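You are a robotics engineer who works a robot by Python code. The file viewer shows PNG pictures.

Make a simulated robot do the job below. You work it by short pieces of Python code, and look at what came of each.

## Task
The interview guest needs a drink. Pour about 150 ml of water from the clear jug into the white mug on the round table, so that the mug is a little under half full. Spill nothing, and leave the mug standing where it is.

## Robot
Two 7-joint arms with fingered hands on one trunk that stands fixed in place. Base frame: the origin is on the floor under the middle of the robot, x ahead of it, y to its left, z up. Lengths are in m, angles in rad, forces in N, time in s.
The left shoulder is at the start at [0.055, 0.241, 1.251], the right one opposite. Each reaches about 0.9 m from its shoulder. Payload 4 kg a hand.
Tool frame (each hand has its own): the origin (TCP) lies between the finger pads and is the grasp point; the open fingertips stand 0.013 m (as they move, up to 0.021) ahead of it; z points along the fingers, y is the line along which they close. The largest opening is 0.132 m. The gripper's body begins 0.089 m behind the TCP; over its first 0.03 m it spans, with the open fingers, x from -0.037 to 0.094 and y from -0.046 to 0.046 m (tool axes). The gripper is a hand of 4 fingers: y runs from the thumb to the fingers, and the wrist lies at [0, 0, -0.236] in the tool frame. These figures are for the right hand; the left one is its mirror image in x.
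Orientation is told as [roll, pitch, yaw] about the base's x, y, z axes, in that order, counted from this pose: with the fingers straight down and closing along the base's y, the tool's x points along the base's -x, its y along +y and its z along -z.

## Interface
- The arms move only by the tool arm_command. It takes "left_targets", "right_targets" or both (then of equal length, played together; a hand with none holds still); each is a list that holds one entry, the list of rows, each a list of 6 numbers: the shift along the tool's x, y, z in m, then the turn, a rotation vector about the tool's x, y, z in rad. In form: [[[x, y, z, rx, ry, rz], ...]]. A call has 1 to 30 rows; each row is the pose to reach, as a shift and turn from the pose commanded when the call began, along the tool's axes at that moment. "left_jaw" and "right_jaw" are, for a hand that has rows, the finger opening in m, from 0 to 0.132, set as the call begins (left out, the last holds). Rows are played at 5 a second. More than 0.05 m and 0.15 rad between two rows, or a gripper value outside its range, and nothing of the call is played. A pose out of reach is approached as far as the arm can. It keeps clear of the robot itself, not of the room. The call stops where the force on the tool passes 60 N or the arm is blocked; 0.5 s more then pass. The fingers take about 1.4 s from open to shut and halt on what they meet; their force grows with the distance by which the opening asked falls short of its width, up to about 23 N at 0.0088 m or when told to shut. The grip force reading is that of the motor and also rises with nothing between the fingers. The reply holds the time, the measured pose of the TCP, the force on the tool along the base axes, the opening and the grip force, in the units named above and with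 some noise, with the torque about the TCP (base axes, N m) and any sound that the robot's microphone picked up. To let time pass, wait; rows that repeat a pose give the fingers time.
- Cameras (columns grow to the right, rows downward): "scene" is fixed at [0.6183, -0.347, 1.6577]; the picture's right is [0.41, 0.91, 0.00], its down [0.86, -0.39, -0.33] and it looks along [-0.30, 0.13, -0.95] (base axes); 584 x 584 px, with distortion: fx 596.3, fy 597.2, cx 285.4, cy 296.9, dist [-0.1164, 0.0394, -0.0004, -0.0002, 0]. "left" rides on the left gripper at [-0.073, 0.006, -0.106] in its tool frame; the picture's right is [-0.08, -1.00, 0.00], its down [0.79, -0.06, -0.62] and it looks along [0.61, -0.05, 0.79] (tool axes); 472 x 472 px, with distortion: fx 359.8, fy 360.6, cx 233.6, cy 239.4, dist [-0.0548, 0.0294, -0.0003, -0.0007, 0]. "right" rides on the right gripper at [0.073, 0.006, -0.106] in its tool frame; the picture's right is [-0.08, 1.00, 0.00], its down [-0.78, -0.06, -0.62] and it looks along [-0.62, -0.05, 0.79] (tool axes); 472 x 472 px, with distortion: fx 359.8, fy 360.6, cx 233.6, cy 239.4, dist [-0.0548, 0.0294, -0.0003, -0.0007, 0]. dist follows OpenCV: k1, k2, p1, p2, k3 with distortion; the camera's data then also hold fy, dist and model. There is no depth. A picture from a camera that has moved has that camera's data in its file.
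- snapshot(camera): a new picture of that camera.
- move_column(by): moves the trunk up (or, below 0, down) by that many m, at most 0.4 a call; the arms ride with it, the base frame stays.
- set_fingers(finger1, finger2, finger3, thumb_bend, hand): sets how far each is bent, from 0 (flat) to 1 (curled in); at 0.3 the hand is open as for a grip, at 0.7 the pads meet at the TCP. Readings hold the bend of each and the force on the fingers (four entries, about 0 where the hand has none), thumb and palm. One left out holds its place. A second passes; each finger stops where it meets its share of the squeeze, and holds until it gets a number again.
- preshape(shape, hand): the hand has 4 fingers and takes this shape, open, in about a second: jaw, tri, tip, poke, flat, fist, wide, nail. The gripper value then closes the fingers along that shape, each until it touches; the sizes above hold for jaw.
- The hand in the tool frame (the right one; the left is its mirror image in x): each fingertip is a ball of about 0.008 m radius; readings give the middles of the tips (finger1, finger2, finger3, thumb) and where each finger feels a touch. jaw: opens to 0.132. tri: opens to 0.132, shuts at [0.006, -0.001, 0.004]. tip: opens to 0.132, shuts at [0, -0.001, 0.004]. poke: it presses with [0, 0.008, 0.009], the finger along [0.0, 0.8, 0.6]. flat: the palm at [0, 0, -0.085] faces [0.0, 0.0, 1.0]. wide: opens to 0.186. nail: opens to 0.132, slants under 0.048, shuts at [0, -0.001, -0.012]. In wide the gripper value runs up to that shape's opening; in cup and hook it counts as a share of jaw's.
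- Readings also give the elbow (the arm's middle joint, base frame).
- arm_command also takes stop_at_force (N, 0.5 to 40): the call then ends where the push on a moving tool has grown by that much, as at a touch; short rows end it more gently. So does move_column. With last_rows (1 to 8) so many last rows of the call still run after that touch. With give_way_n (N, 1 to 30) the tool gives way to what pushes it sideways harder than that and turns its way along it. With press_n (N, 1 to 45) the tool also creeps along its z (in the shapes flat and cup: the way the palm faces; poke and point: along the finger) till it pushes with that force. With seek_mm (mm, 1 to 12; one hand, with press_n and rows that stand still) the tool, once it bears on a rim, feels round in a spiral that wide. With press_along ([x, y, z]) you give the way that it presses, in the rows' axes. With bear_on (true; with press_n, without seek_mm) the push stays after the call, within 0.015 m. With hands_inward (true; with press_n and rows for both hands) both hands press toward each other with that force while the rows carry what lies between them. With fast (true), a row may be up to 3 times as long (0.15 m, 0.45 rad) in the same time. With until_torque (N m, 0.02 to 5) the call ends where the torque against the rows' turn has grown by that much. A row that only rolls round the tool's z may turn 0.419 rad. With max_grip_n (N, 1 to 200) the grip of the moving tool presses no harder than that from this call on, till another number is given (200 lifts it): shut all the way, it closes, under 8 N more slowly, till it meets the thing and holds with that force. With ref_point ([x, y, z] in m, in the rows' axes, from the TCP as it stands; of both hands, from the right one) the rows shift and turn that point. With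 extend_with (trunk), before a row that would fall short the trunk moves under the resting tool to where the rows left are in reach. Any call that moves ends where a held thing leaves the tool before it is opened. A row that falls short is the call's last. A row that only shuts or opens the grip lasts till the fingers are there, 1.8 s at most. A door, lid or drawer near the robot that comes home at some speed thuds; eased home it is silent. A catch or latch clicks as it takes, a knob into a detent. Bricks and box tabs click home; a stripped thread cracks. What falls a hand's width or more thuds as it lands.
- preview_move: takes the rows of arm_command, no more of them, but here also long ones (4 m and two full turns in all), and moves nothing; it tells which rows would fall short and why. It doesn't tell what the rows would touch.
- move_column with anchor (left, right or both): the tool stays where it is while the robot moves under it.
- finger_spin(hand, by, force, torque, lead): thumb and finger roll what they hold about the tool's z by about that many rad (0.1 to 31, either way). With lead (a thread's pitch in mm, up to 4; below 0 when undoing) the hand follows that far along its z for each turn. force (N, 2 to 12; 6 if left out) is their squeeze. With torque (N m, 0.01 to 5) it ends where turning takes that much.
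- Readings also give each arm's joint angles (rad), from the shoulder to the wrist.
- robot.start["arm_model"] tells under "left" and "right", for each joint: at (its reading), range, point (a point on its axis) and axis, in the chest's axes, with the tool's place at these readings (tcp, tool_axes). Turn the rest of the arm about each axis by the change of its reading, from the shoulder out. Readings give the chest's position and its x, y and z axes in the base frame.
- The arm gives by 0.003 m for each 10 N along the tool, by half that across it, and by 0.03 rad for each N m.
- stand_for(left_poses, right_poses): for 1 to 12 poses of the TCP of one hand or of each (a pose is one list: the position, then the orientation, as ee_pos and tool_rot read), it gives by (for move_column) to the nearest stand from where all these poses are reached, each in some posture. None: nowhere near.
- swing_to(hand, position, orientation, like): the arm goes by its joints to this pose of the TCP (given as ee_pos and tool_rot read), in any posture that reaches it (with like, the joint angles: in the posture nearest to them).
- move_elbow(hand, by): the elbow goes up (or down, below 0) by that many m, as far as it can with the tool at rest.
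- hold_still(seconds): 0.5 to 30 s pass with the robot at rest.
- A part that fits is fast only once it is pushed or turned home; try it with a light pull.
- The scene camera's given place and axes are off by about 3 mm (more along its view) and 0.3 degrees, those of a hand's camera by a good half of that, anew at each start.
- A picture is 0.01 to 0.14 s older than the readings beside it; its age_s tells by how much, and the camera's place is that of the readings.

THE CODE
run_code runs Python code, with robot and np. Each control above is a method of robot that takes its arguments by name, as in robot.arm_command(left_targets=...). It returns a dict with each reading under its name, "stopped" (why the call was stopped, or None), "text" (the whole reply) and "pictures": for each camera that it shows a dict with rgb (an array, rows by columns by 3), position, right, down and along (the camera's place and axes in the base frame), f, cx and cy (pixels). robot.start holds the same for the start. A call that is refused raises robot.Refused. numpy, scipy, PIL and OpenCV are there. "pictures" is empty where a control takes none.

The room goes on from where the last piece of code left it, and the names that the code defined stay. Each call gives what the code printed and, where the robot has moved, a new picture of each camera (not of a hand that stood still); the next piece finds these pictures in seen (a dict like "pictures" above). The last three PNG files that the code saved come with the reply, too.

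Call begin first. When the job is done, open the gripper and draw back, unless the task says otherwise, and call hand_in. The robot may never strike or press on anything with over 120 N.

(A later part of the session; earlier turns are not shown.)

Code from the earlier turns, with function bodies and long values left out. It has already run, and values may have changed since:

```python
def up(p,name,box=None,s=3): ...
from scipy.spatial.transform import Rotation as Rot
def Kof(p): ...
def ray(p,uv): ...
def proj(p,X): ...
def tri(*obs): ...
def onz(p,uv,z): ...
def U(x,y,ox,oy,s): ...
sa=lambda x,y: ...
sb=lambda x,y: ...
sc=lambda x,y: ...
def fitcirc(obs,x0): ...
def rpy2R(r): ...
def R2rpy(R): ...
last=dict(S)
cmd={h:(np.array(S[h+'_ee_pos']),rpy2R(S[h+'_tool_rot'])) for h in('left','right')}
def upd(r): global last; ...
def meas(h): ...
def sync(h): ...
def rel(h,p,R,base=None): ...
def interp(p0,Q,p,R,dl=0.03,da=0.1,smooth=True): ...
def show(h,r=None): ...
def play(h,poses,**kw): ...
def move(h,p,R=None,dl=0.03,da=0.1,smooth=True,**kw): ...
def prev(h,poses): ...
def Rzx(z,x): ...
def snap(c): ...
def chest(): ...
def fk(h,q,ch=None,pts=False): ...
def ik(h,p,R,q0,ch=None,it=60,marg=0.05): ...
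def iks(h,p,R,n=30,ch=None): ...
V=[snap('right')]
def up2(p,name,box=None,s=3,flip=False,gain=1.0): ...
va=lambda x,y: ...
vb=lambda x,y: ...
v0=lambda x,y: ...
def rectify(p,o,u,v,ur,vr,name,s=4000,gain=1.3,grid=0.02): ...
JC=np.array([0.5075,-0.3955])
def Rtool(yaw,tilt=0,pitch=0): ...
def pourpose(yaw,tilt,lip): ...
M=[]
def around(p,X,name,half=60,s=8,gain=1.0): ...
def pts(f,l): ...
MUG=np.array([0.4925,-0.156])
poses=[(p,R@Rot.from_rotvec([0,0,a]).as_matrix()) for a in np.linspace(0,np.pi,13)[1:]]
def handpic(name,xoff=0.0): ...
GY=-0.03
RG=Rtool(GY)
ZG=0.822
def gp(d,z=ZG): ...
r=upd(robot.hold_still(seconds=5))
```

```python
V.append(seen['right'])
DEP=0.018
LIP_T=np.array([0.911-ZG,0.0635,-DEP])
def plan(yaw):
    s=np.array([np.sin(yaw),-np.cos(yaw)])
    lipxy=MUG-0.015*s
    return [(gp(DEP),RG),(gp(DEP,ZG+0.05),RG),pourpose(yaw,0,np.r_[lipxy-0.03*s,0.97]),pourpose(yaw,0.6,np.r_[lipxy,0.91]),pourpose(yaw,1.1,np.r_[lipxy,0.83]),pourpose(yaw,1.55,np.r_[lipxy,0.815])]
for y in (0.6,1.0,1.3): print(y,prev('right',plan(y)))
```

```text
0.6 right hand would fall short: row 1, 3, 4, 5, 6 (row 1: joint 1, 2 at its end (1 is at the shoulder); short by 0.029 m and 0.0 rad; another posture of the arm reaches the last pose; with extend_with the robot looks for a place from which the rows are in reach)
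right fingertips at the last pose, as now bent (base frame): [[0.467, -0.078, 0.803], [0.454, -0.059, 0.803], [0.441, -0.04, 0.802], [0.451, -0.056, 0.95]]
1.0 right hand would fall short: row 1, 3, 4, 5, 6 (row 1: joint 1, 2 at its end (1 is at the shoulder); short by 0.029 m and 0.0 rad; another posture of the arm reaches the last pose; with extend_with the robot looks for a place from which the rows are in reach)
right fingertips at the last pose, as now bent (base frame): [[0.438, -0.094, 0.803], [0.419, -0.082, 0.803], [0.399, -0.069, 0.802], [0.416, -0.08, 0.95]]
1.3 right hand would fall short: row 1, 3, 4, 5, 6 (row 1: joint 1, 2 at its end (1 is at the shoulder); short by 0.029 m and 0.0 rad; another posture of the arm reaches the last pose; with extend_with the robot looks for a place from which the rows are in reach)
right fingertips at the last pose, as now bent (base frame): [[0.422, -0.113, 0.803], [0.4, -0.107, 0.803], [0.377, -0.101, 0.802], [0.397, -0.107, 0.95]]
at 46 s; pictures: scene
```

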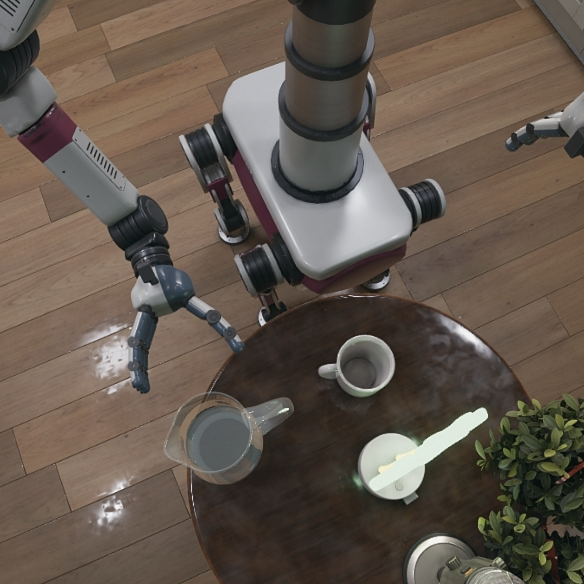

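```python
print('dresser foot',onz(M[2],(130,375),0.0))
q0=np.array(last['right_joint angles'])
for pa,pb in [([0.33,-0.50,0.92],[0.33,-0.55,0.92]),([0.35,-0.52,1.02],[0.35,-0.55,1.02])]:
    qa,e=ik('right',np.array(pa),RG,q0); qb,e2=ik('right',np.array(pb),RG,[0.2,1.0,1.35,1.8,-1.37,1.3,1.1])
    print(qa,e,qb,e2)
    for s in np.linspace(0,1,7):
        X,Q,P,A=fk('right',qa+(qb-qa)*s,None,True); print('  ',X,Q[:,2],P[3])
```

```text
dresser foot [ 0.0516 -1.7169  0.    ]
[ 2.354   1.9697 -0.4088  1.7013 -1.7872  1.1464  1.2527] 0.00018107134897120777 [ 0.253   1.3831  1.3981  1.5734 -1.4943  1.5008  1.3806] 1.1934321698302822e-06
   [ 0.33   -0.4999  0.92  ] [ 0.9996 -0.0299 -0.0001] [-0.0325 -0.5521  1.206 ]
   [ 0.3074 -0.571   0.9514] [ 0.997  -0.0756 -0.0188] [-0.0324 -0.5673  1.2562]
   [ 0.3101 -0.6074  0.9815] [ 0.9978 -0.0627 -0.0207] [-0.0107 -0.5778  1.2927]
   [ 0.3282 -0.6128  0.9942] [ 0.9997 -0.0183 -0.0166] [ 0.0221 -0.5833  1.3076]
   [ 0.3458 -0.5963  0.9844] [ 0.9997  0.0228 -0.0091] [ 0.0534 -0.5839  1.2993]
   [ 0.3491 -0.5709  0.9566] [ 0.9996  0.0267 -0.0006] [ 0.0715 -0.5799  1.2722]
   [ 0.33 -0.55  0.92] [ 0.9995 -0.03   -0.    ] [ 0.0684 -0.5721  1.2359]
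[ 2.1281  1.3854 -0.4894  1.9713 -1.3682  1.5724  1.2624] 3.63437930426661e-06 [ 0.3501  1.6637  1.4364  1.8913 -1.5034  1.3647  1.3308] 6.3797002135929924e-06
   [ 0.35 -0.52  1.02] [ 0.9995 -0.03   -0.    ] [ 0.1062 -0.5804  1.3309]
   [ 0.3515 -0.5023  1.002 ] [ 0.9998 -0.0197 -0.004 ] [ 0.099  -0.5811  1.3096]
   [ 0.349  -0.4973  0.9916] [ 0.9996 -0.0287 -0.0046] [ 0.0854 -0.5818  1.2963]
   [ 0.345  -0.5038  0.9888] [ 0.999  -0.0456 -0.0033] [ 0.0694 -0.5827  1.2924]
   [ 0.342  -0.5183  0.9935] [ 0.9983 -0.0582 -0.001 ] [ 0.0551 -0.5837  1.2977]
   [ 0.3428 -0.5357  1.0046] [ 0.9984 -0.0557  0.0009] [ 0.0463 -0.5846  1.3106]
   [ 0.35 -0.55  1.02] [ 0.9995 -0.03   -0.    ] [ 0.0457 -0.585   1.328 ]
at 46 s; pictures: none, as the robot has not moved
```

```python
move('right',[0.34,-0.50,0.90],RG)
move('right',[0.35,-0.53,0.98],RG)
pb=np.array([0.35,-0.55,0.96])
qb,e=ik('right',pb,RG,[0.0,1.0,1.35,1.8,-1.37,1.3,1.1]); print(qb,e)
r=upd(robot.swing_to(hand='right',position=list(map(float,pb)),orientation=list(map(float,R2rpy(RG))),like=list(map(float,qb))))
show('right'); print(meas('right')[1]-RG); cmd['right']=(pb,RG)
for y in (0.6,1.0,1.3): print(y,prev('right',[(gp(-0.115),RG)]+plan(y)))
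```

```text
t 48.2 right pos [ 0.3403 -0.5006  0.9   ] rot [ 1.153  1.564 -2.02 ] F [0.4, 1.0, 0.5] T [0.0, -0.02, -0.01] w 0.1295 gf 0.2 q [2.449, 2.028, -0.452, 1.63, -1.826, 1.101, 1.269] elbow [-0.0313, -0.5448, 1.1832] stop None
t 49.6 right pos [ 0.3492 -0.5292  0.9812] rot [ 0.737  1.562 -2.435] F [-0.3, 0.2, -0.4] T [0.01, -0.02, 0.01] w 0.1295 gf 0.0 q [2.056, 1.653, -0.239, 1.838, -1.543, 1.316, 1.26] elbow [0.0314, -0.5812, 1.2833] stop None
[ 0.2226  1.4931  1.516   1.7065 -1.5012  1.4144  1.3499] 7.789180216556113e-06
solution.py:74: UserWarning: Gimbal lock detected. Setting third angle to zero since it is not possible to uniquely determine all angles.
t 53.1 right pos [ 0.3511 -0.5491  0.9605] rot [-2.497  1.566  0.617] F [-0.7, 0.1, -0.1] T [-0.02, 0.05, 0.0] w 0.1295 gf 0.0 q [0.414, 1.504, 1.318, 1.724, -1.491, 1.426, 1.347] elbow [0.0642, -0.5837, 1.2717] stop None
[[-0.0039  0.0024  0.0001]
 [-0.0028 -0.0001  0.0024]
 [-0.     -0.0029  0.0038]]
0.6 every row is in reach
right fingertips at the last pose, as now bent (base frame): [[0.466, -0.076, 0.804], [0.453, -0.057, 0.804], [0.44, -0.038, 0.803], [0.45, -0.055, 0.951]]
1.0 every row is in reach
right fingertips at the last pose, as now bent (base frame): [[0.437, -0.093, 0.804], [0.418, -0.081, 0.804], [0.398, -0.068, 0.803], [0.414, -0.08, 0.951]]
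1.3 every row is in reach
right fingertips at the last pose, as now bent (base frame): [[0.421, -0.112, 0.804], [0.399, -0.106, 0.804], [0.376, -0.1, 0.803], [0.395, -0.106, 0.951]]
at 53 s; pictures: scene, right
```

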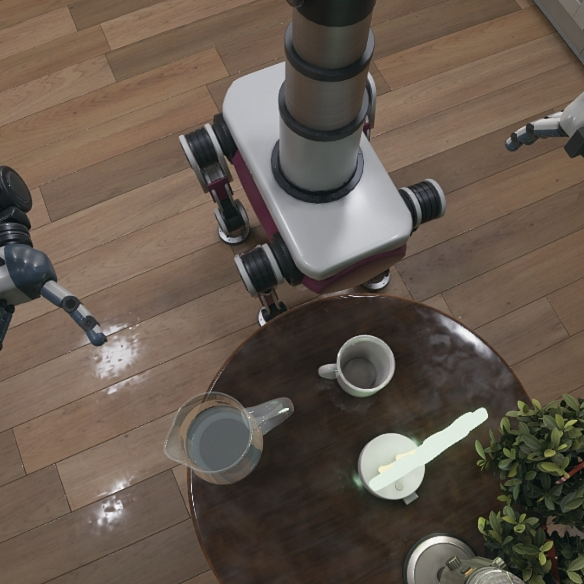

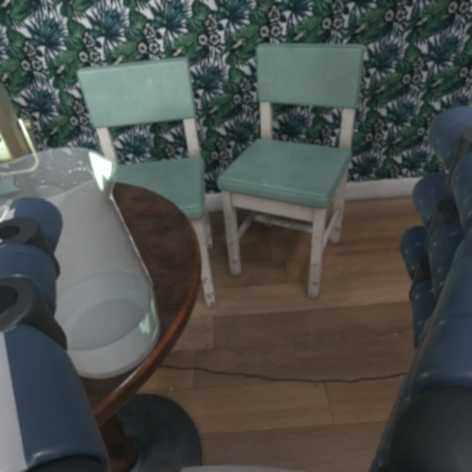

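```python
move('right',[0.37,-0.47,0.84],RG)
move('right',gp(-0.115),RG)
move('right',gp(-0.07),RG,dl=0.01)
V.append(snap('right'))
rectify(V[-1],[JC[0],JC[1],0],[0,-1,0],[0,0,1],(-0.13,0.09),(0.67,0.90),'a.png')
print(meas('right')[1]-RG)
```

```text
t 55.0 right pos [ 0.3706 -0.4705  0.8413] rot [-2.72   1.567  0.391] F [0.7, 0.6, -0.3] T [0.0, -0.01, 0.04] w 0.1295 gf 0.1 q [0.353, 1.1, 1.311, 1.433, -1.396, 1.506, 1.253] elbow [0.1041, -0.5324, 1.1497] stop None
t 56.5 right pos [ 0.3917 -0.3918  0.8214] rot [-2.537  1.568  0.579] F [-0.9, 0.1, -0.3] T [0.01, -0.03, 0.04] w 0.1295 gf 0.0 q [0.361, 0.963, 1.34, 1.463, -1.351, 1.496, 1.086] elbow [0.1216, -0.5063, 1.1133] stop None
t 58.2 right pos [ 0.4383 -0.3933  0.8222] rot [-2.388  1.568  0.724] F [0.2, 0.1, 0.1] T [0.0, 0.03, 0.0] w 0.1295 gf 0.1 q [0.44, 0.935, 1.346, 1.412, -1.312, 1.415, 1.101] elbow [0.1408, -0.5001, 1.1146] stop None
[[-0.0021  0.0004  0.    ]
 [-0.0019 -0.      0.0004]
 [-0.     -0.0019  0.002 ]]
at 58 s; pictures: scene, right, a.png
```

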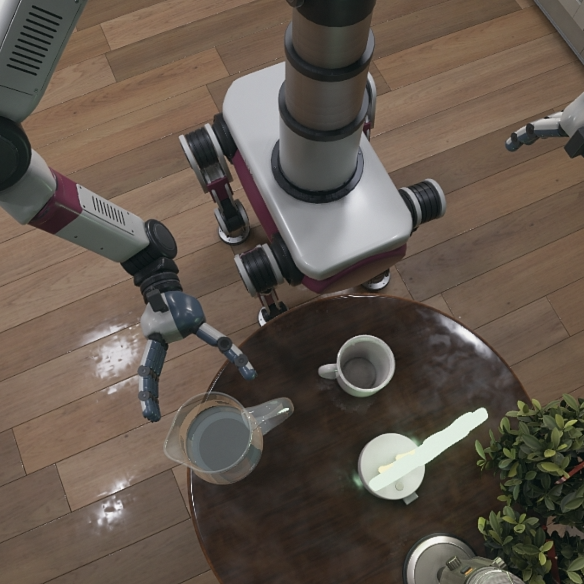

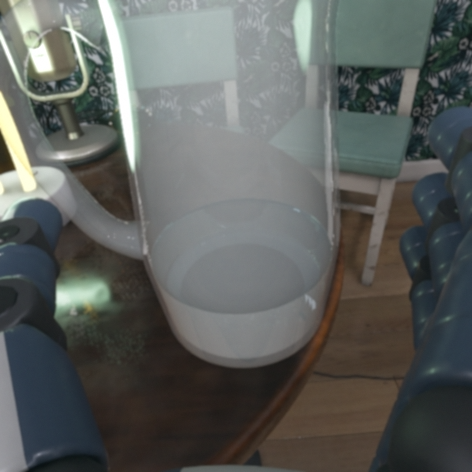

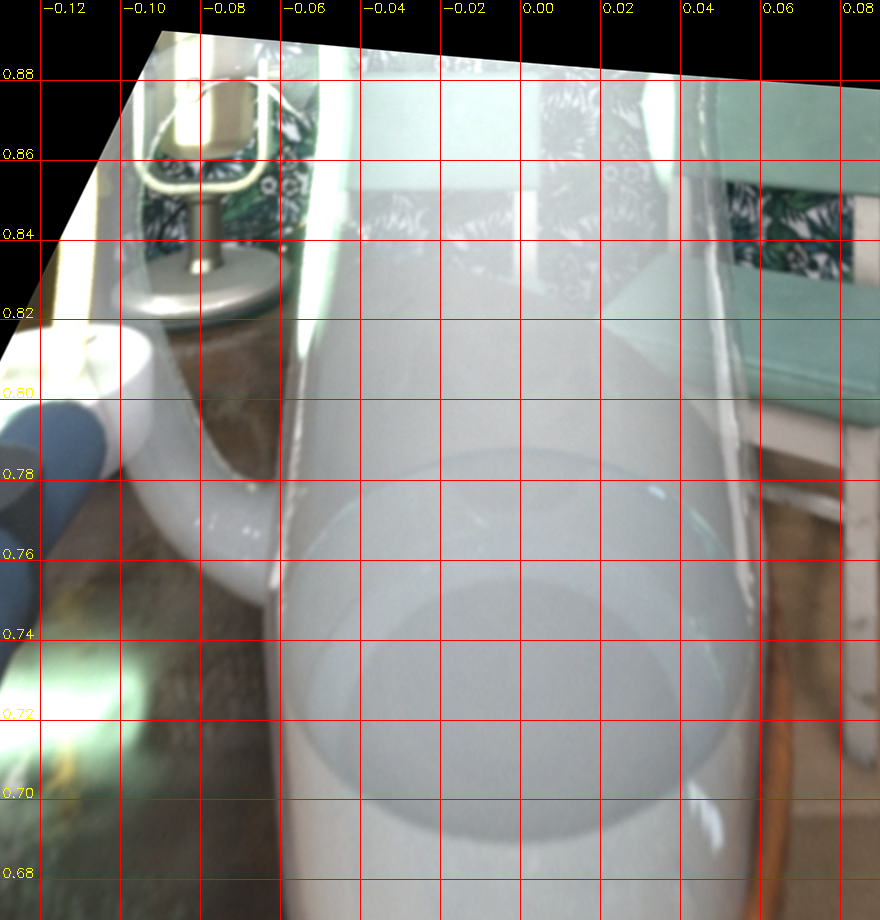

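```python
def ff(h='right'): print('fingers',last[h+'_finger forces'],'tips',last[h+'_fingertips'],'bend',last[h+'_bend'])
JC=np.array([0.5075,-0.395])
move('right',gp(-0.02),RG,dl=0.006,stop_at_force=2.5,right_jaw=0.126); ff()
r=move('right',gp(0.004),RG,dl=0.004,stop_at_force=2.5); ff()
print(r['text'])
up2(snap('scene'),'a.png',(110,300,330,500),5)
```

```text
t 61.2 right pos [ 0.4886 -0.3955  0.8216] rot [-2.429  1.567  0.682] F [0.3, 0.2, 0.2] T [0.01, -0.01, 0.02] w 0.1261 gf 0.0 q [0.497, 0.89, 1.384, 1.319, -1.292, 1.312, 1.129] elbow [0.1582, -0.4893, 1.108] stop None
fingers [0.0, 0.0, 0.0, 0.0, 0.0, 0.1] tips [[0.0231, 0.0699, 0.0061], [0.0002, 0.0701, 0.0059], [-0.0232, 0.0698, 0.0063], [-0.0007, -0.0729, 0.0035]] bend [0.32, 0.32, 0.32, 0.32]
t 63.5 right pos [ 0.5101 -0.3955  0.8213] rot [-2.466  1.568  0.643] F [-0.3, 0.1, -0.6] T [0.0, 0.01, 0.01] w 0.1261 gf 0.1 q [0.532, 0.862, 1.384, 1.267, -1.278, 1.272, 1.148] elbow [0.17, -0.4817, 1.1066] stop None
fingers [0.0, 0.1, 0.0, 0.1, 0.0, 0.0] tips [[0.0231, 0.0699, 0.0061], [0.0002, 0.0701, 0.0059], [-0.0232, 0.0698, 0.0063], [-0.0007, -0.0729, 0.0035]] bend [0.32, 0.32, 0.32, 0.32]
t: 63.5
left_ee_pos: [0.4499, 0.0803, 1.0801]
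left_tool_rot: [-0.002, -0.001, 1.568]
left_contact_force: [-0.6, 0.5, -0.3]
left_torque: [0.01, 0.02, 0.01]
left_gripper_width: 0.1317
left_gripper_force: 0.1
left_shape: jaw
left_bend: [0.3, 0.3, 0.3, 0.3]
left_finger forces: [0.0, 0.0, 0.0, 0.1, 0.0, 0.1]
left_fingertips: [[-0.0233, 0.0745, 0.005], [0.0005, 0.0744, 0.0048], [0.0226, 0.0738, 0.005], [0.0003, -0.0764, 0.0046]]
left_joint angles: [2.091, 0.354, 0.927, 1.911, 1.943, 1.028, 1.286]
left_elbow: [0.3459, 0.3394, 1.4709]
right_ee_pos: [0.5101, -0.3955, 0.8213]
right_tool_rot: [-2.466, 1.568, 0.643]
right_contact_force: [-0.3, 0.1, -0.6]
right_torque: [0.0, 0.01, 0.01]
right_gripper_width: 0.1261
right_gripper_force: 0.1
right_shape: jaw
right_bend: [0.32, 0.32, 0.32, 0.32]
right_finger forces: [0.0, 0.1, 0.0, 0.1, 0.0, 0.0]
right_fingertips: [[0.0231, 0.0699, 0.0061], [0.0002, 0.0701, 0.0059], [-0.0232, 0.0698, 0.0063], [-0.0007, -0.0729, 0.0035]]
right_joint angles: [0.532, 0.862, 1.384, 1.267, -1.278, 1.272, 1.148]
right_elbow: [0.17, -0.4817, 1.1066]
right joints allow a turn about the tool's z of: [1.745, -4.189]
trunk travel left (down, up): [-0.334, 0.018]
chest position: [0.0311, -0.0001, 1.3217]
chest axes: [[1.0, 0.0, -0.0004], [0.0, 1.0, 0.0], [0.0004, 0.0, 1.0]]
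at 64 s; pictures: scene, right, a.png
```

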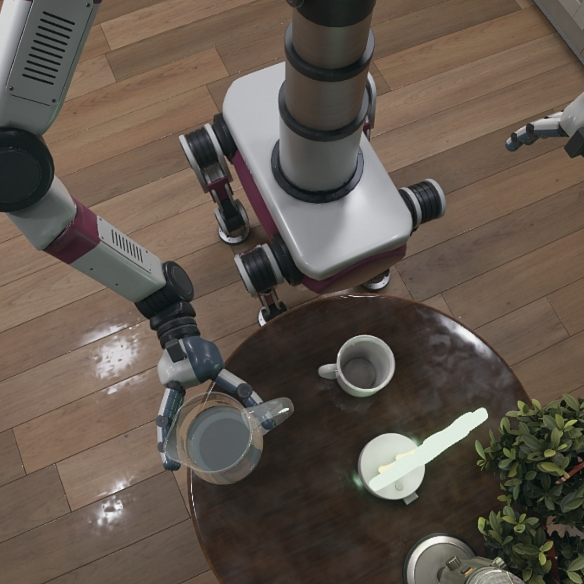

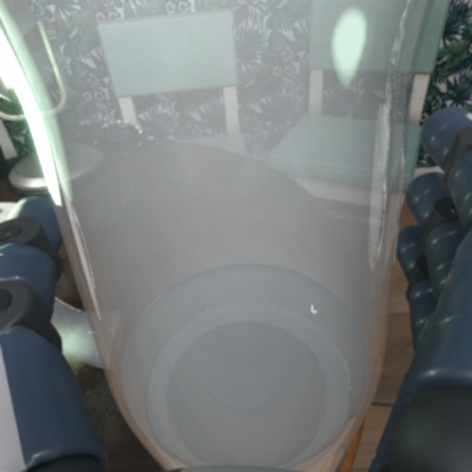

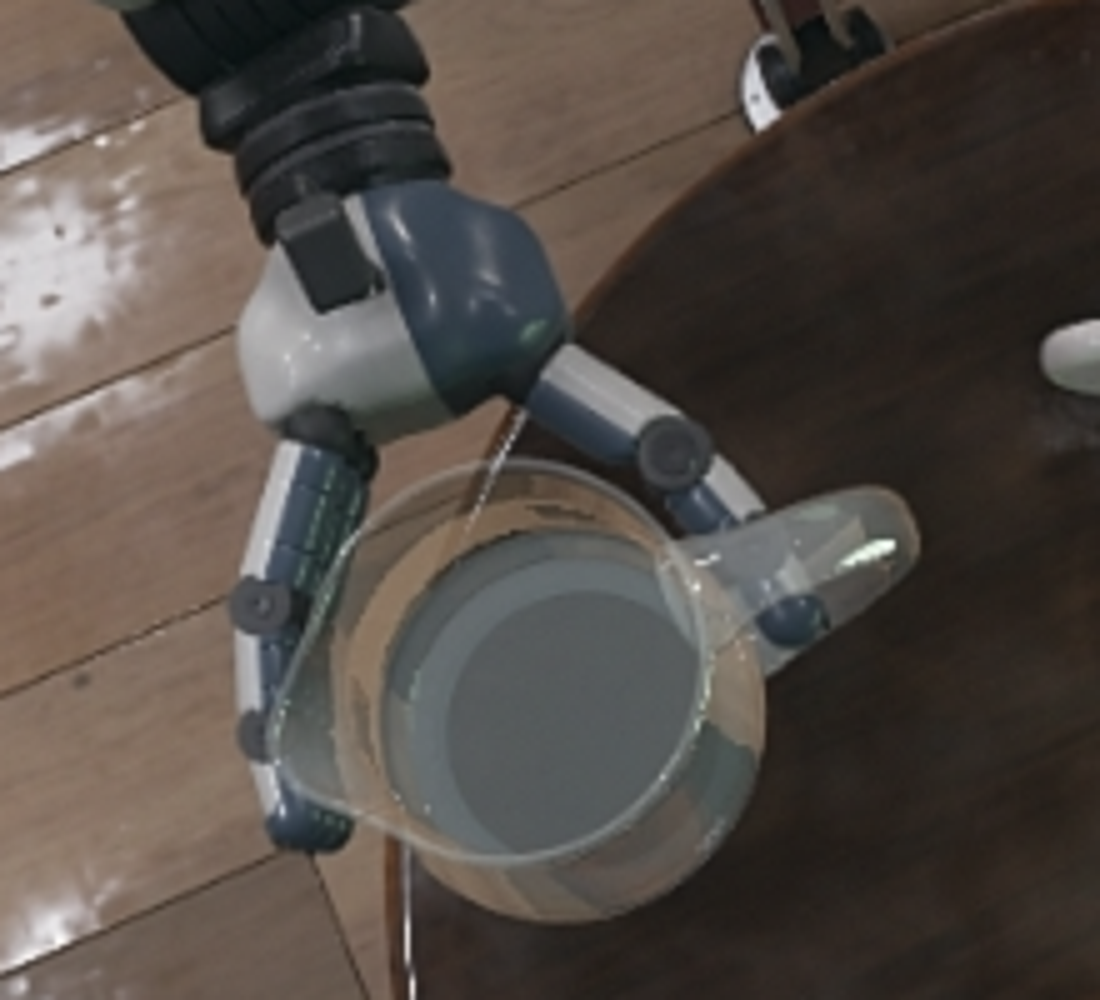

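```python
play('right',[cmd['right']]*3,right_jaw=0.119); ff()
r=move('right',gp(0.020),RG,dl=0.003,stop_at_force=2.0); ff()
up2(snap('scene'),'a.png',(110,300,330,500),5)
```

```text
fingers [0.0, 0.0, 0.1, 0.0, 0.0, 0.0] tips [[0.0229, 0.0683, 0.0051], [0.0001, 0.0681, 0.0054], [-0.0233, 0.0673, 0.0049], [-0.0002, -0.0692, 0.0032]] bend [0.34, 0.34, 0.34, 0.34]
t 66.7 right pos [ 0.5276 -0.3954  0.8221] rot [-2.359  1.567  0.753] F [-0.6, 0.2, -0.3] T [0.0, -0.02, 0.01] w 0.1177 gf 0.0 q [0.557, 0.84, 1.382, 1.227, -1.269, 1.244, 1.164] elbow [0.1811, -0.4772, 1.1051] stop None
fingers [0.0, 0.0, 0.0, 0.1, 0.1, 0.1] tips [[0.0229, 0.0683, 0.0051], [0.0001, 0.0681, 0.0054], [-0.0233, 0.0673, 0.0049], [-0.0002, -0.0692, 0.0032]] bend [0.34, 0.34, 0.34, 0.34]
at 67 s; pictures: scene, right, a.png
```

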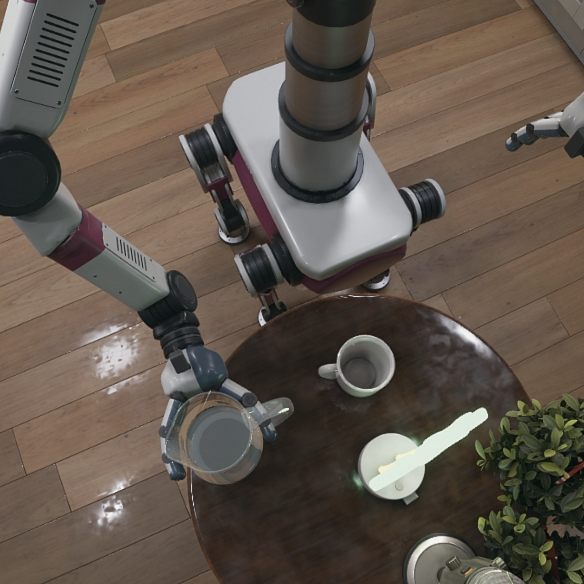

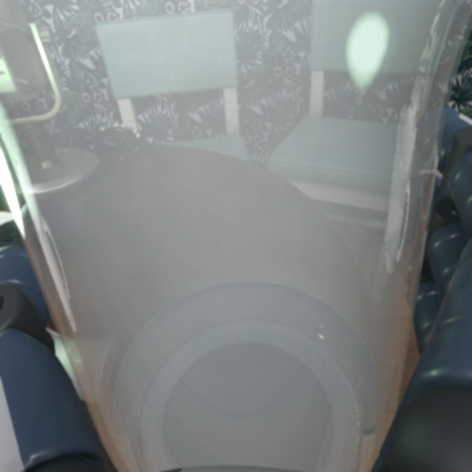

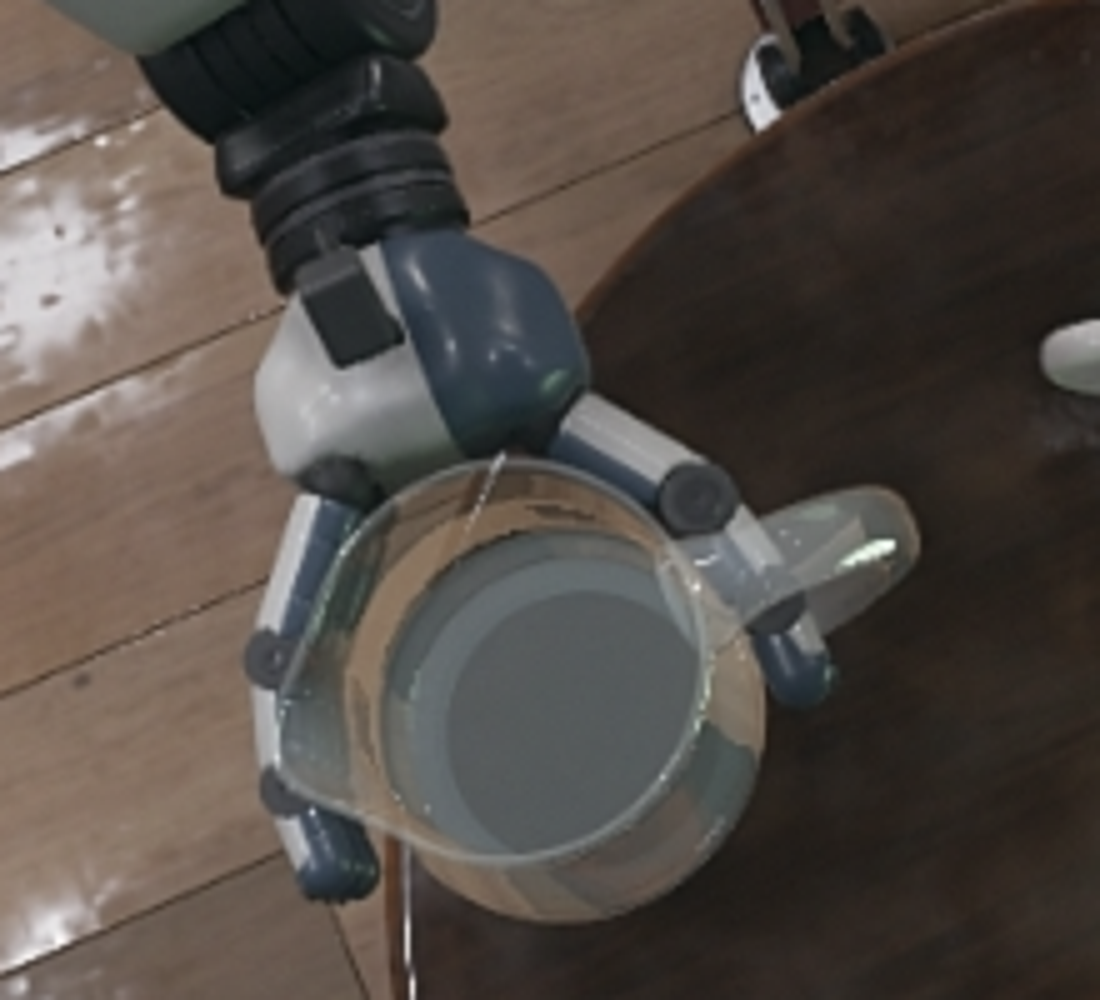

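```python
r=move('right',gp(0.023),RG,dl=0.002,stop_at_force=2.0); ff()
r=play('right',[cmd['right']]*8,right_jaw=0.0,max_grip_n=6); show('right'); ff()
r=play('right',[cmd['right']]*8,right_jaw=0.0,max_grip_n=200); show('right'); ff()
print(r['text'])
up2(snap('scene'),'a.png',(110,300,330,500),5)
```

```text
t 67.5 right pos [ 0.5302 -0.396   0.8223] rot [-2.364  1.568  0.749] F [0.2, 0.1, 0.3] T [0.03, -0.01, 0.0] w 0.1177 gf 0.0 q [0.56, 0.836, 1.382, 1.22, -1.269, 1.241, 1.168] elbow [0.1783, -0.4742, 1.1063] stop None
fingers [0.1, 0.0, 0.1, 0.1, 0.1, 0.0] tips [[0.0229, 0.0683, 0.0051], [0.0001, 0.0681, 0.0054], [-0.0233, 0.0673, 0.0049], [-0.0002, -0.0692, 0.0032]] bend [0.34, 0.34, 0.34, 0.34]
t 69.8 right pos [ 0.53   -0.3957  0.8226] rot [-2.065  1.569  1.043] F [2.1, 0.9, 0.8] T [0.01, 0.06, -0.18] w 0.0938 gf 6.1 q [0.56, 0.834, 1.386, 1.222, -1.262, 1.239, 1.161] elbow [0.179, -0.4744, 1.1056] stop None
fingers [2.4, 3.7, 3.3, 0.1, 10.0, 0.0] tips [[0.0234, 0.0507, 0.005], [0.0005, 0.0535, 0.005], [-0.0231, 0.056, 0.0049], [0.0, -0.0618, 0.003]] bend [0.44, 0.43, 0.41, 0.4]
t 71.5 right pos [ 0.5301 -0.3953  0.8227] rot [-1.669  1.569  1.436] F [1.1, 2.3, 1.1] T [-0.01, 0.1, -0.23] w 0.0921 gf 22.7 q [0.56, 0.834, 1.386, 1.223, -1.26, 1.239, 1.159] elbow [0.179, -0.4744, 1.1056] stop None
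fingers [9.6, 10.7, 11.5, 0.0, 33.8, 0.0] tips [[0.0226, 0.0488, 0.0046], [0.0, 0.0518, 0.0045], [-0.0231, 0.056, 0.0049], [-0.0003, -0.058, 0.0036]] bend [0.45, 0.43, 0.41, 0.41]
t: 71.5
left_ee_pos: [0.45, 0.0805, 1.08]
left_tool_rot: [-0.002, -0.001, 1.568]
left_contact_force: [0.0, -0.3, 1.0]
left_mean force: [-0.16, -0.05, -0.24]
left_torque: [0.03, -0.02, -0.02]
left_gripper_width: 0.1317
left_gripper_force: 0.1
left_shape: jaw
left_bend: [0.3, 0.3, 0.3, 0.3]
left_finger forces: [0.0, 0.0, 0.1, 0.0, 0.0, 0.0]
left_fingertips: [[-0.0233, 0.0745, 0.005], [0.0005, 0.0744, 0.0048], [0.0226, 0.0738, 0.005], [0.0003, -0.0764, 0.0046]]
left_joint angles: [2.091, 0.354, 0.927, 1.911, 1.943, 1.028, 1.286]
left_elbow: [0.3459, 0.3394, 1.4709]
right_ee_pos: [0.5301, -0.3953, 0.8227]
right_tool_rot: [-1.669, 1.569, 1.436]
right_contact_force: [1.1, 2.3, 1.1]
right_mean force: [1.51, 2.23, 0.81]
right_torque: [-0.01, 0.1, -0.23]
right_gripper_width: 0.0921
right_gripper_force: 22.7
right_shape: jaw
right_bend: [0.45, 0.43, 0.41, 0.41]
right_finger forces: [9.6, 10.7, 11.5, 0.0, 33.8, 0.0]
right_fingertips: [[0.0226, 0.0488, 0.0046], [0.0, 0.0518, 0.0045], [-0.0231, 0.056, 0.0049], [-0.0003, -0.058, 0.0036]]
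right_touch: [[0.0221, 0.0463, -0.0008], [-0.0008, 0.0486, 0.0], [-0.0243, 0.0514, 0.0012], [-0.0016, -0.0533, -0.0239]]
right_joint angles: [0.56, 0.834, 1.386, 1.223, -1.26, 1.239, 1.159]
right_elbow: [0.179, -0.4744, 1.1056]
right joints allow a turn about the tool's z of: [1.745, -4.189]
trunk travel left (down, up): [-0.334, 0.018]
chest position: [0.0312, 0.0002, 1.3217]
chest axes: [[1.0, 0.0, -0.0005], [0.0, 1.0, -0.0002], [0.0005, 0.0002, 1.0]]
at 72 s; pictures: scene, right, a.png
```

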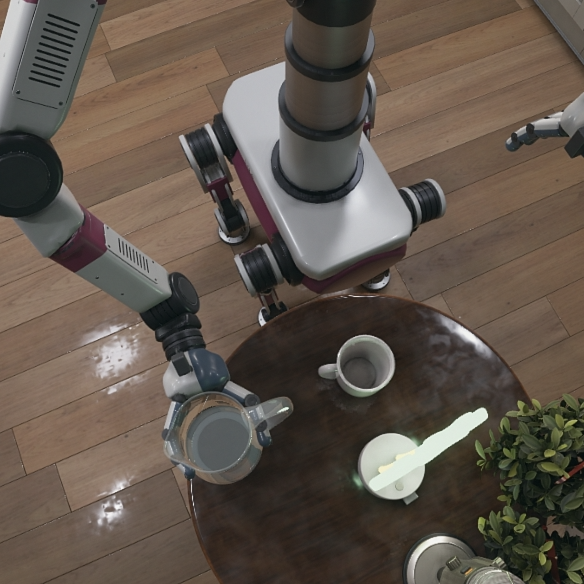

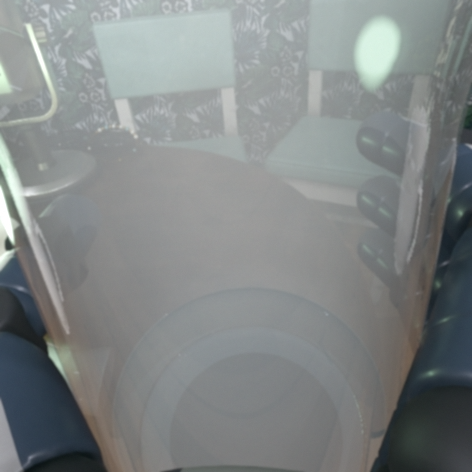

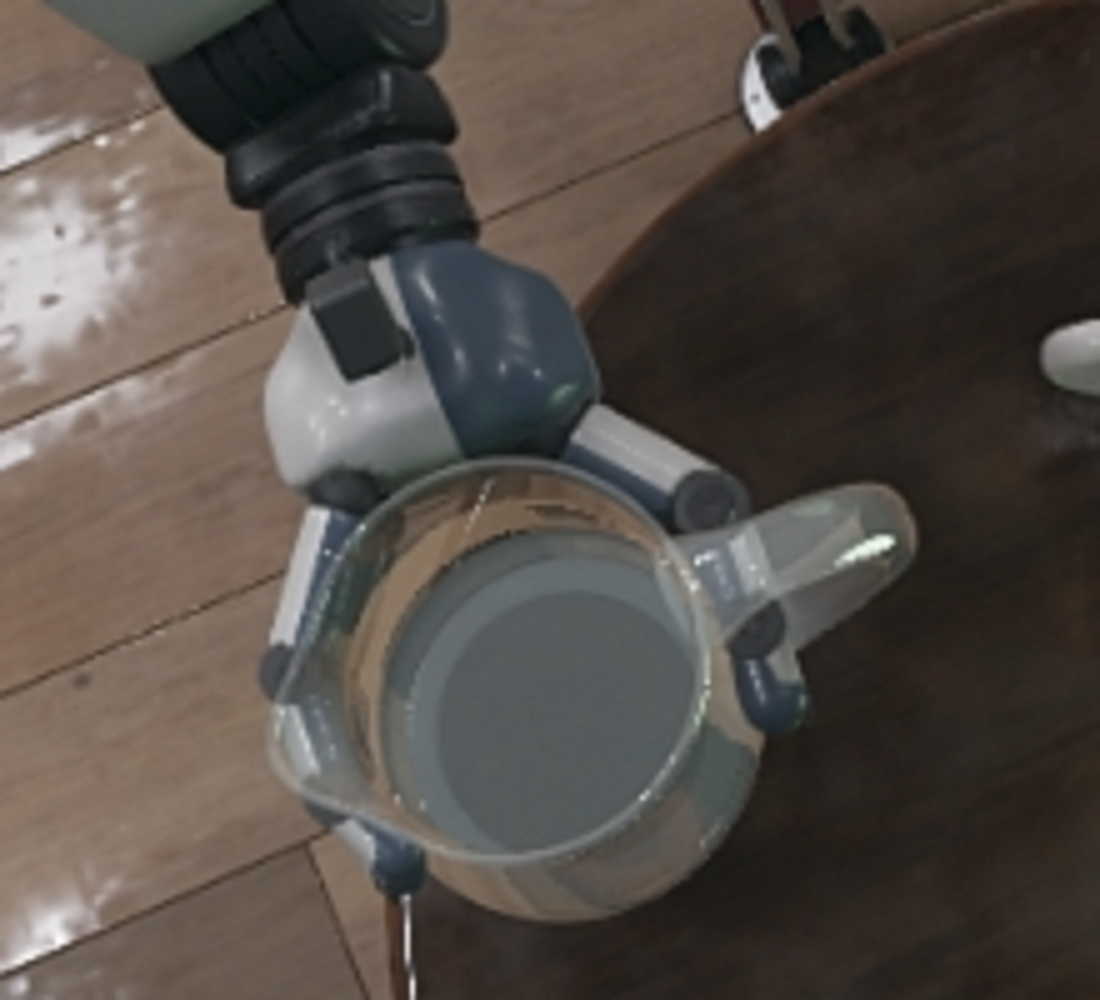

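```python
DEP=0.023
G0=seen['right']
r=move('right',gp(DEP,ZG+0.02),RG,dl=0.004); ff()
def weigh(s=10):
    r=upd(robot.hold_still(seconds=s)); print('t',r['t'],'meanF',r['right_mean force'],'T',r['right_torque'],'fing',r['right_finger forces'],'touch',r.get('right_touch'),[k for k in r if 'sound' in k or 'heard' in k]); return -r['right_mean force'][2]
W0=[weigh(10),weigh(10)]
print(meas('right')[0],Rot.from_matrix(cmd['right'][1].T@meas('right')[1]).as_rotvec())
up2(snap('scene'),'a.png',(110,300,330,500),5)
```

```text
t 73.6 right pos [ 0.5311 -0.3964  0.8407] rot [ 3.135  1.569 -0.037] F [0.1, 0.2, -12.1] T [-0.13, -0.26, 0.0] w 0.0922 gf 22.9 q [0.588, 0.892, 1.379, 1.321, -1.25, 1.237, 1.115] elbow [0.1801, -0.4899, 1.1206] stop None
fingers [9.3, 11.1, 12.8, 0.1, 32.1, 0.0] tips [[0.0226, 0.0488, 0.0046], [0.0, 0.0518, 0.0045], [-0.0231, 0.056, 0.0049], [-0.0009, -0.0575, 0.0031]] bend [0.45, 0.43, 0.41, 0.41]
t 83.6 meanF [-0.08, 0.01, -12.16] T [-0.1, -0.29, -0.04] fing [9.4, 11.7, 12.1, 0.0, 32.1, 0.0] touch [[0.0222, 0.0466, -0.0013], [-0.0007, 0.0491, 0.0001], [-0.0241, 0.051, 0.001], [-0.0015, -0.0529, -0.0255]] []
t 93.6 meanF [0.0, 0.06, -12.13] T [-0.11, -0.28, -0.02] fing [9.4, 11.7, 12.0, 0.1, 31.5, 0.0] touch [[0.0223, 0.0471, -0.001], [-0.0001, 0.0485, -0.0004], [-0.024, 0.051, 0.0009], [-0.0008, -0.0528, -0.025]] []
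[ 0.5311 -0.3964  0.8407] [-0.0006  0.0018  0.0001]
at 94 s; pictures: scene, right, a.png
```

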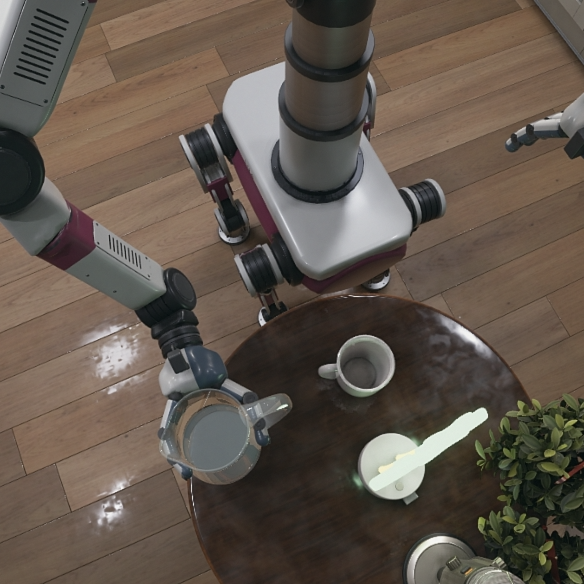

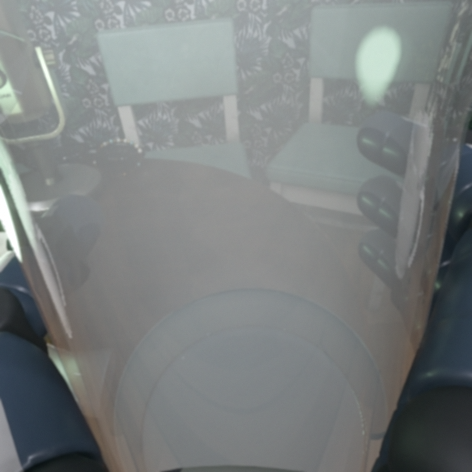

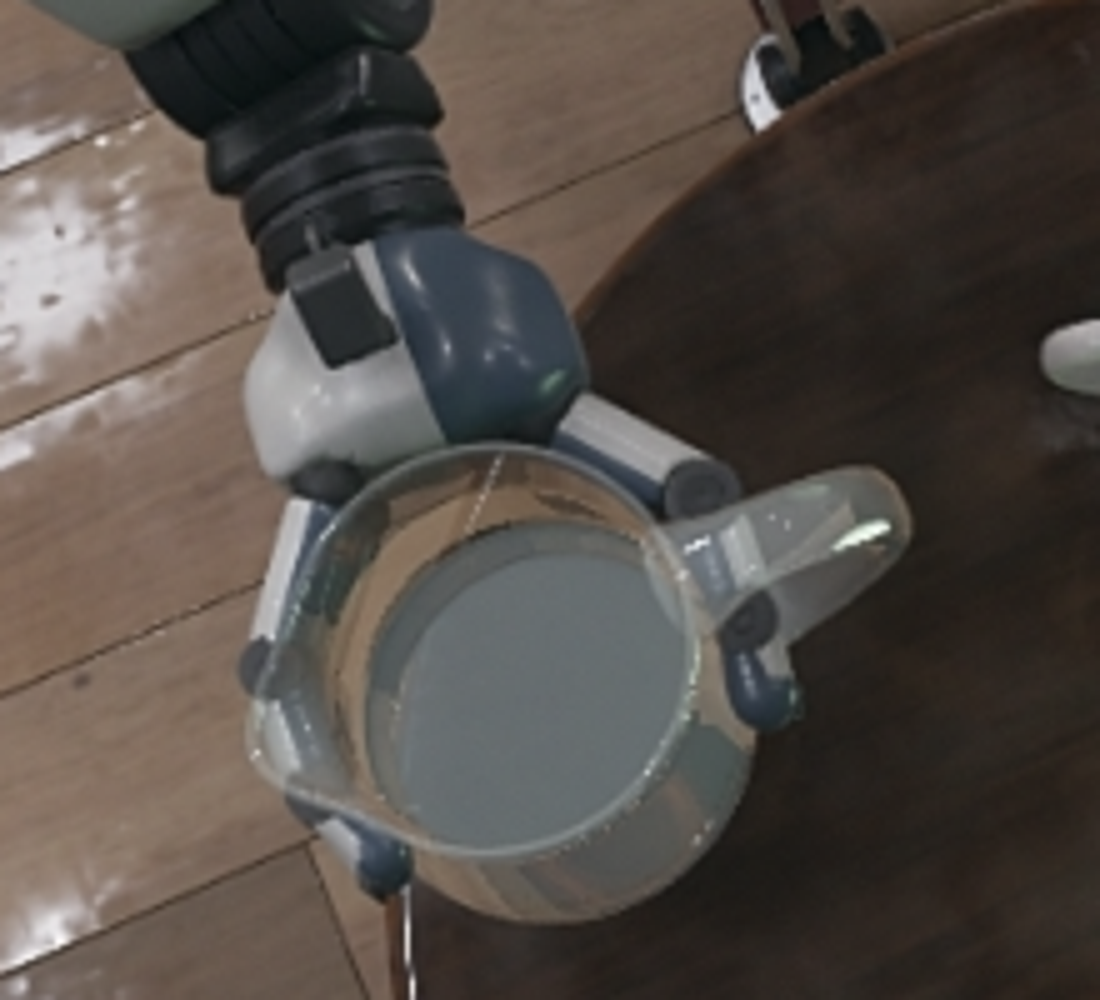

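```python
zs=[0.008,0.05,0.08,0.10,0.12,0.14,0.16,0.18,0.211]; rin=[0.052,0.0565,0.0545,0.052,0.0495,0.047,0.045,0.044,0.047]
g=0.0015
gx,gy,gz=np.meshgrid(np.arange(-.06,.06,g),np.arange(-.06,.06,g),np.arange(.008+g/2,.211,g),indexing='ij')
ins=np.hypot(gx,gy)<np.interp(gz,zs,rin); PX,PZ=gx[ins],gz[ins]
print('V0',(PZ<0.0525).sum()*g**3*1e6,'cap',ins.sum()*g**3*1e6)
for d in range(60,96,3):
    t=np.radians(d); h=PZ*np.cos(t)-PX*np.sin(t)
    out=[]
    for lips in ([(0.211,0.061)],[(0.211,0.061),(0.19,0.050),(0.175,0.046),(0.16,0.045)],[(0.211,0.047)]):
        hl=max(z*np.cos(t)-r*np.sin(t) for z,r in lips); out.append(round((h<hl).sum()*g**3*1e6))
    print(d,out)
# jug + hand points in tool frame
zo=[0,0.05,0.08,0.10,0.12,0.14,0.16,0.18,0.211]; ro=[0.055,0.060,0.058,0.0555,0.053,0.050,0.048,0.047,0.05]
BASE_X=0.70-ZG
JP=[[BASE_X+z,np.interp(z,zo,ro)*np.cos(a),-DEP+np.interp(z,zo,ro)*np.sin(a)] for z in np.linspace(0,.211,30) for a in np.linspace(0,2*np.pi,36)]
JP+=[[BASE_X+z,r,-DEP] for z,r in [(0.211,0.064),(0.2,0.058),(0.19,0.053),(0.06,-0.08),(0.1,-0.10),(0.14,-0.112),(0.18,-0.09)]]
JP+=[[x,y,z] for x in(-.033,0,.033) for y,z in[(0.06,0.01),(0.07,-0.025),(0.073,-0.06),(0.046,-0.1),(-0.07,0),(-0.073,-0.06),(0.046,-0.14)]]+[[0.094,y,z] for y in (-.02,.03) for z in (-.089,-.14)]
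JP=np.array(JP)
LIP_T=np.array([0.911-ZG,0.0635,-DEP])
def clear(p,R):
    X=JP@R.T+p
    dr=np.maximum(np.hypot(*(X[:,:2]-MUG).T)-0.044,0);dz=np.maximum(X[:,2]-0.795,0)
    hd=MUG+np.array([-0.33,-0.94])*0.055
    dh=np.hypot(np.maximum(np.hypot(*(X[:,:2]-hd).T)-0.02,0),np.maximum(X[:,2]-0.78,0))
    return 'mug %.3f handle %.3f table %.3f xmax %.3f xmin %.3f'%(np.hypot(dr,dz).min(),dh.min(),X[:,2].min()-0.70,X[:,0].max(),X[:,0].min())
PY=1.1; sdir=np.array([np.sin(PY),-np.cos(PY)])
def pp(deg,back,z): return pourpose(PY,np.radians(deg),np.r_[MUG-back*sdir,z])
for a in [(0,0.03,1.02),(20,0.025,0.98),(40,0.02,0.92),(55,0.015,0.86),(65,0.015,0.835),(75,0.015,0.82),(85,0.015,0.815),(92,0.015,0.815)]: print(a,pp(*a)[0],clear(*pp(*a)))
```

```text
V0 418.42575 cap 1620.955125
60 [843, 843, 1034]
63 [725, 730, 938]
66 [603, 628, 825]
69 [485, 528, 706]
72 [373, 432, 587]
75 [270, 340, 471]
78 [178, 265, 360]
81 [101, 196, 258]
84 [41, 134, 166]
87 [4, 81, 88]
90 [0, 48, 27]
93 [0, 15, 0]
(0, 0.03, 1.02) [ 0.4196 -0.0931  0.931 ] mug 0.014 handle 0.049 table 0.109 xmax 0.478 xmin 0.309
(20, 0.025, 0.98) [ 0.4003 -0.0833  0.9181] mug 0.051 handle 0.094 table 0.085 xmax 0.471 xmin 0.299
(40, 0.02, 0.92) [ 0.3908 -0.0784  0.8926] mug 0.057 handle 0.088 table 0.064 xmax 0.475 xmin 0.265
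(55, 0.015, 0.86) [ 0.3921 -0.0791  0.861 ] mug 0.031 handle 0.060 table 0.046 xmax 0.481 xmin 0.255
(65, 0.015, 0.835) [ 0.3938 -0.0799  0.8549] mug 0.022 handle 0.056 table 0.054 xmax 0.485 xmin 0.252
(75, 0.015, 0.82) [ 0.3983 -0.0822  0.8583] mug 0.024 handle 0.055 table 0.074 xmax 0.490 xmin 0.255
(85, 0.015, 0.815) [ 0.4056 -0.086   0.8705] mug 0.020 handle 0.052 table 0.095 xmax 0.497 xmin 0.262
(92, 0.015, 0.815) [ 0.4123 -0.0894  0.8816] mug 0.020 handle 0.052 table 0.107 xmax 0.504 xmin 0.268
at 94 s; pictures: none, as the robot has not moved
```

```python
move('right',gp(DEP,0.955),RG,dl=0.015); ff()
tgt=pp(0,0.03,1.044)
print(min(clear(*q) for q in interp(*cmd['right'],*tgt)))
print(prev('right',[tgt,pp(20,0.025,0.99),pp(40,0.02,0.92),pp(55,0.015,0.865),pp(65,0.015,0.835),pp(90,0.015,0.815)]))
move('right',*tgt,dl=0.018,da=0.06); ff()
```

```text
t 97.0 right pos [ 0.5302 -0.396   0.9561] rot [-3.05   1.569  0.062] F [0.3, 0.0, -12.1] T [-0.11, -0.26, 0.0] w 0.0914 gf 22.6 q [0.707, 1.159, 1.417, 1.77, -1.155, 1.169, 0.887] elbow [0.1538, -0.5434, 1.1956] stop None
fingers [9.3, 11.7, 12.0, 0.0, 31.2, 0.0] tips [[0.0226, 0.0488, 0.0046], [0.0, 0.0518, 0.0045], [-0.0231, 0.056, 0.0049], [0.0003, -0.0574, 0.0031]] bend [0.45, 0.43, 0.41, 0.41]
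mug 0.038 handle 0.053 table 0.133 xmax 0.490 xmin 0.331
every row is in reach
right fingertips at the last pose, as now bent (base frame): [[0.433, -0.094, 0.829], [0.413, -0.084, 0.827], [0.392, -0.073, 0.823], [0.412, -0.086, 0.936]]
t 103.1 right pos [ 0.4198 -0.0928  0.955 ] rot [-0.788  1.567 -2.831] F [0.0, 0.4, -12.2] T [0.28, -0.23, -0.05] w 0.0904 gf 23.1 q [0.934, 0.962, 1.157, 1.819, -2.121, 0.733, 1.412] elbow [0.2198, -0.5071, 1.1825] stop None
fingers [8.8, 11.5, 12.0, 0.0, 30.3, 0.0] tips [[0.0226, 0.0488, 0.0046], [0.0, 0.0518, 0.0045], [-0.0228, 0.0561, 0.0043], [0.0003, -0.0574, 0.0031]] bend [0.45, 0.43, 0.41, 0.42]
at 103 s; pictures: scene, right
```

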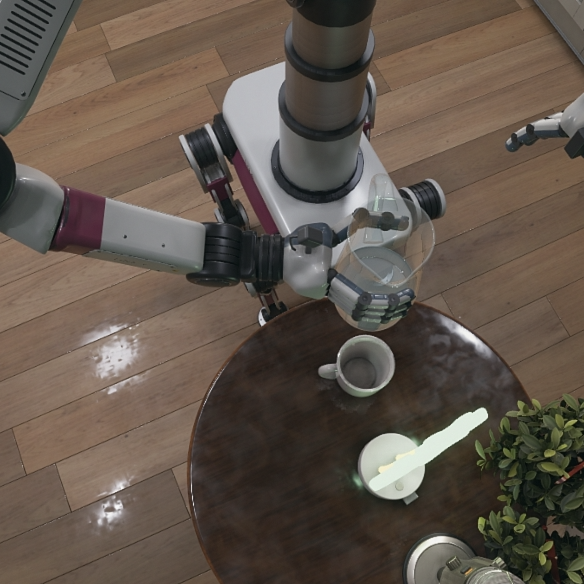

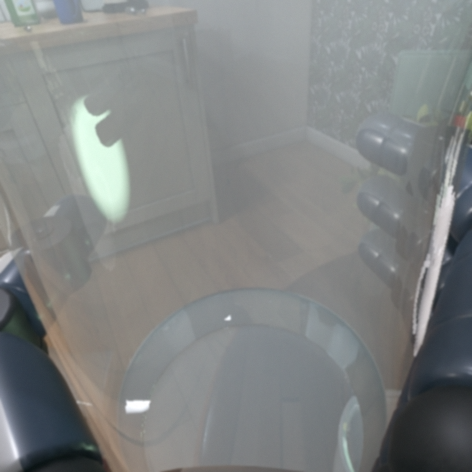

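```python
from scipy.interpolate import PchipInterpolator as PC
kd=[0,20,40,55,65,75,85,95]
fb=PC(kd,[0.03,0.025,0.02,0.015,0.015,0.015,0.015,0.015]); fz=PC(kd,[1.044,0.99,0.92,0.868,0.838,0.822,0.817,0.817])
OFF=np.zeros(3); TILT=0.
def PP(d):
    p,R=pp(d,float(fb(d)),float(fz(d))); return p+OFF,R
def tilt(d,n,smooth=True):
    global TILT
    ss=np.linspace(0,1,n+1)[1:]
    if smooth: ss=3*ss**2-2*ss**3
    r=play('right',[PP(TILT+(d-TILT)*s) for s in ss]); TILT=d
    p,R=meas('right'); print('tilt cmd',d,'meas %.2f'%np.degrees(np.arccos(R[2,0])),'lip',p+R@LIP_T,'F',r['right_contact_force'],'T',r['right_torque'],'fing',r['right_finger forces'],'w',r['right_gripper_width'],r['stopped'])
    return r
r=tilt(55,30); show('right')
L1=snap('left'); S1=snap('scene')
p,R=meas('right'); lip=p+R@LIP_T
print(proj(L1,lip),proj(S1,lip))
f1=around(L1,lip,'a.png',90,5); f2=around(S1,lip,'b.png',80,6)
```

```text
tilt cmd 55 meas 54.76 lip [ 0.4794 -0.1481  0.8689] F [-0.3, 1.0, -13.0] T [-0.01, -0.55, 0.02] fing [9.5, 14.1, 15.1, 0.0, 26.0, 0.0] w 0.0903 None
t 109.3 right pos [ 0.392  -0.0786  0.8694] rot [-1.571  0.615  2.677] F [-0.3, 1.0, -13.0] T [-0.01, -0.55, 0.02] w 0.0903 gf 23.0 q [0.864, 0.756, 0.986, 1.559, -2.04, 0.963, 2.288] elbow [0.2416, -0.4591, 1.1358] stop None
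[[243.054  273.3539]] [[376.1844 340.7891]]
a.png origin (np.int64(153), np.int64(183)) s 5
b.png origin (np.int64(296), np.int64(261)) s 6
at 109 s; pictures: scene, right, a.png, b.png
```

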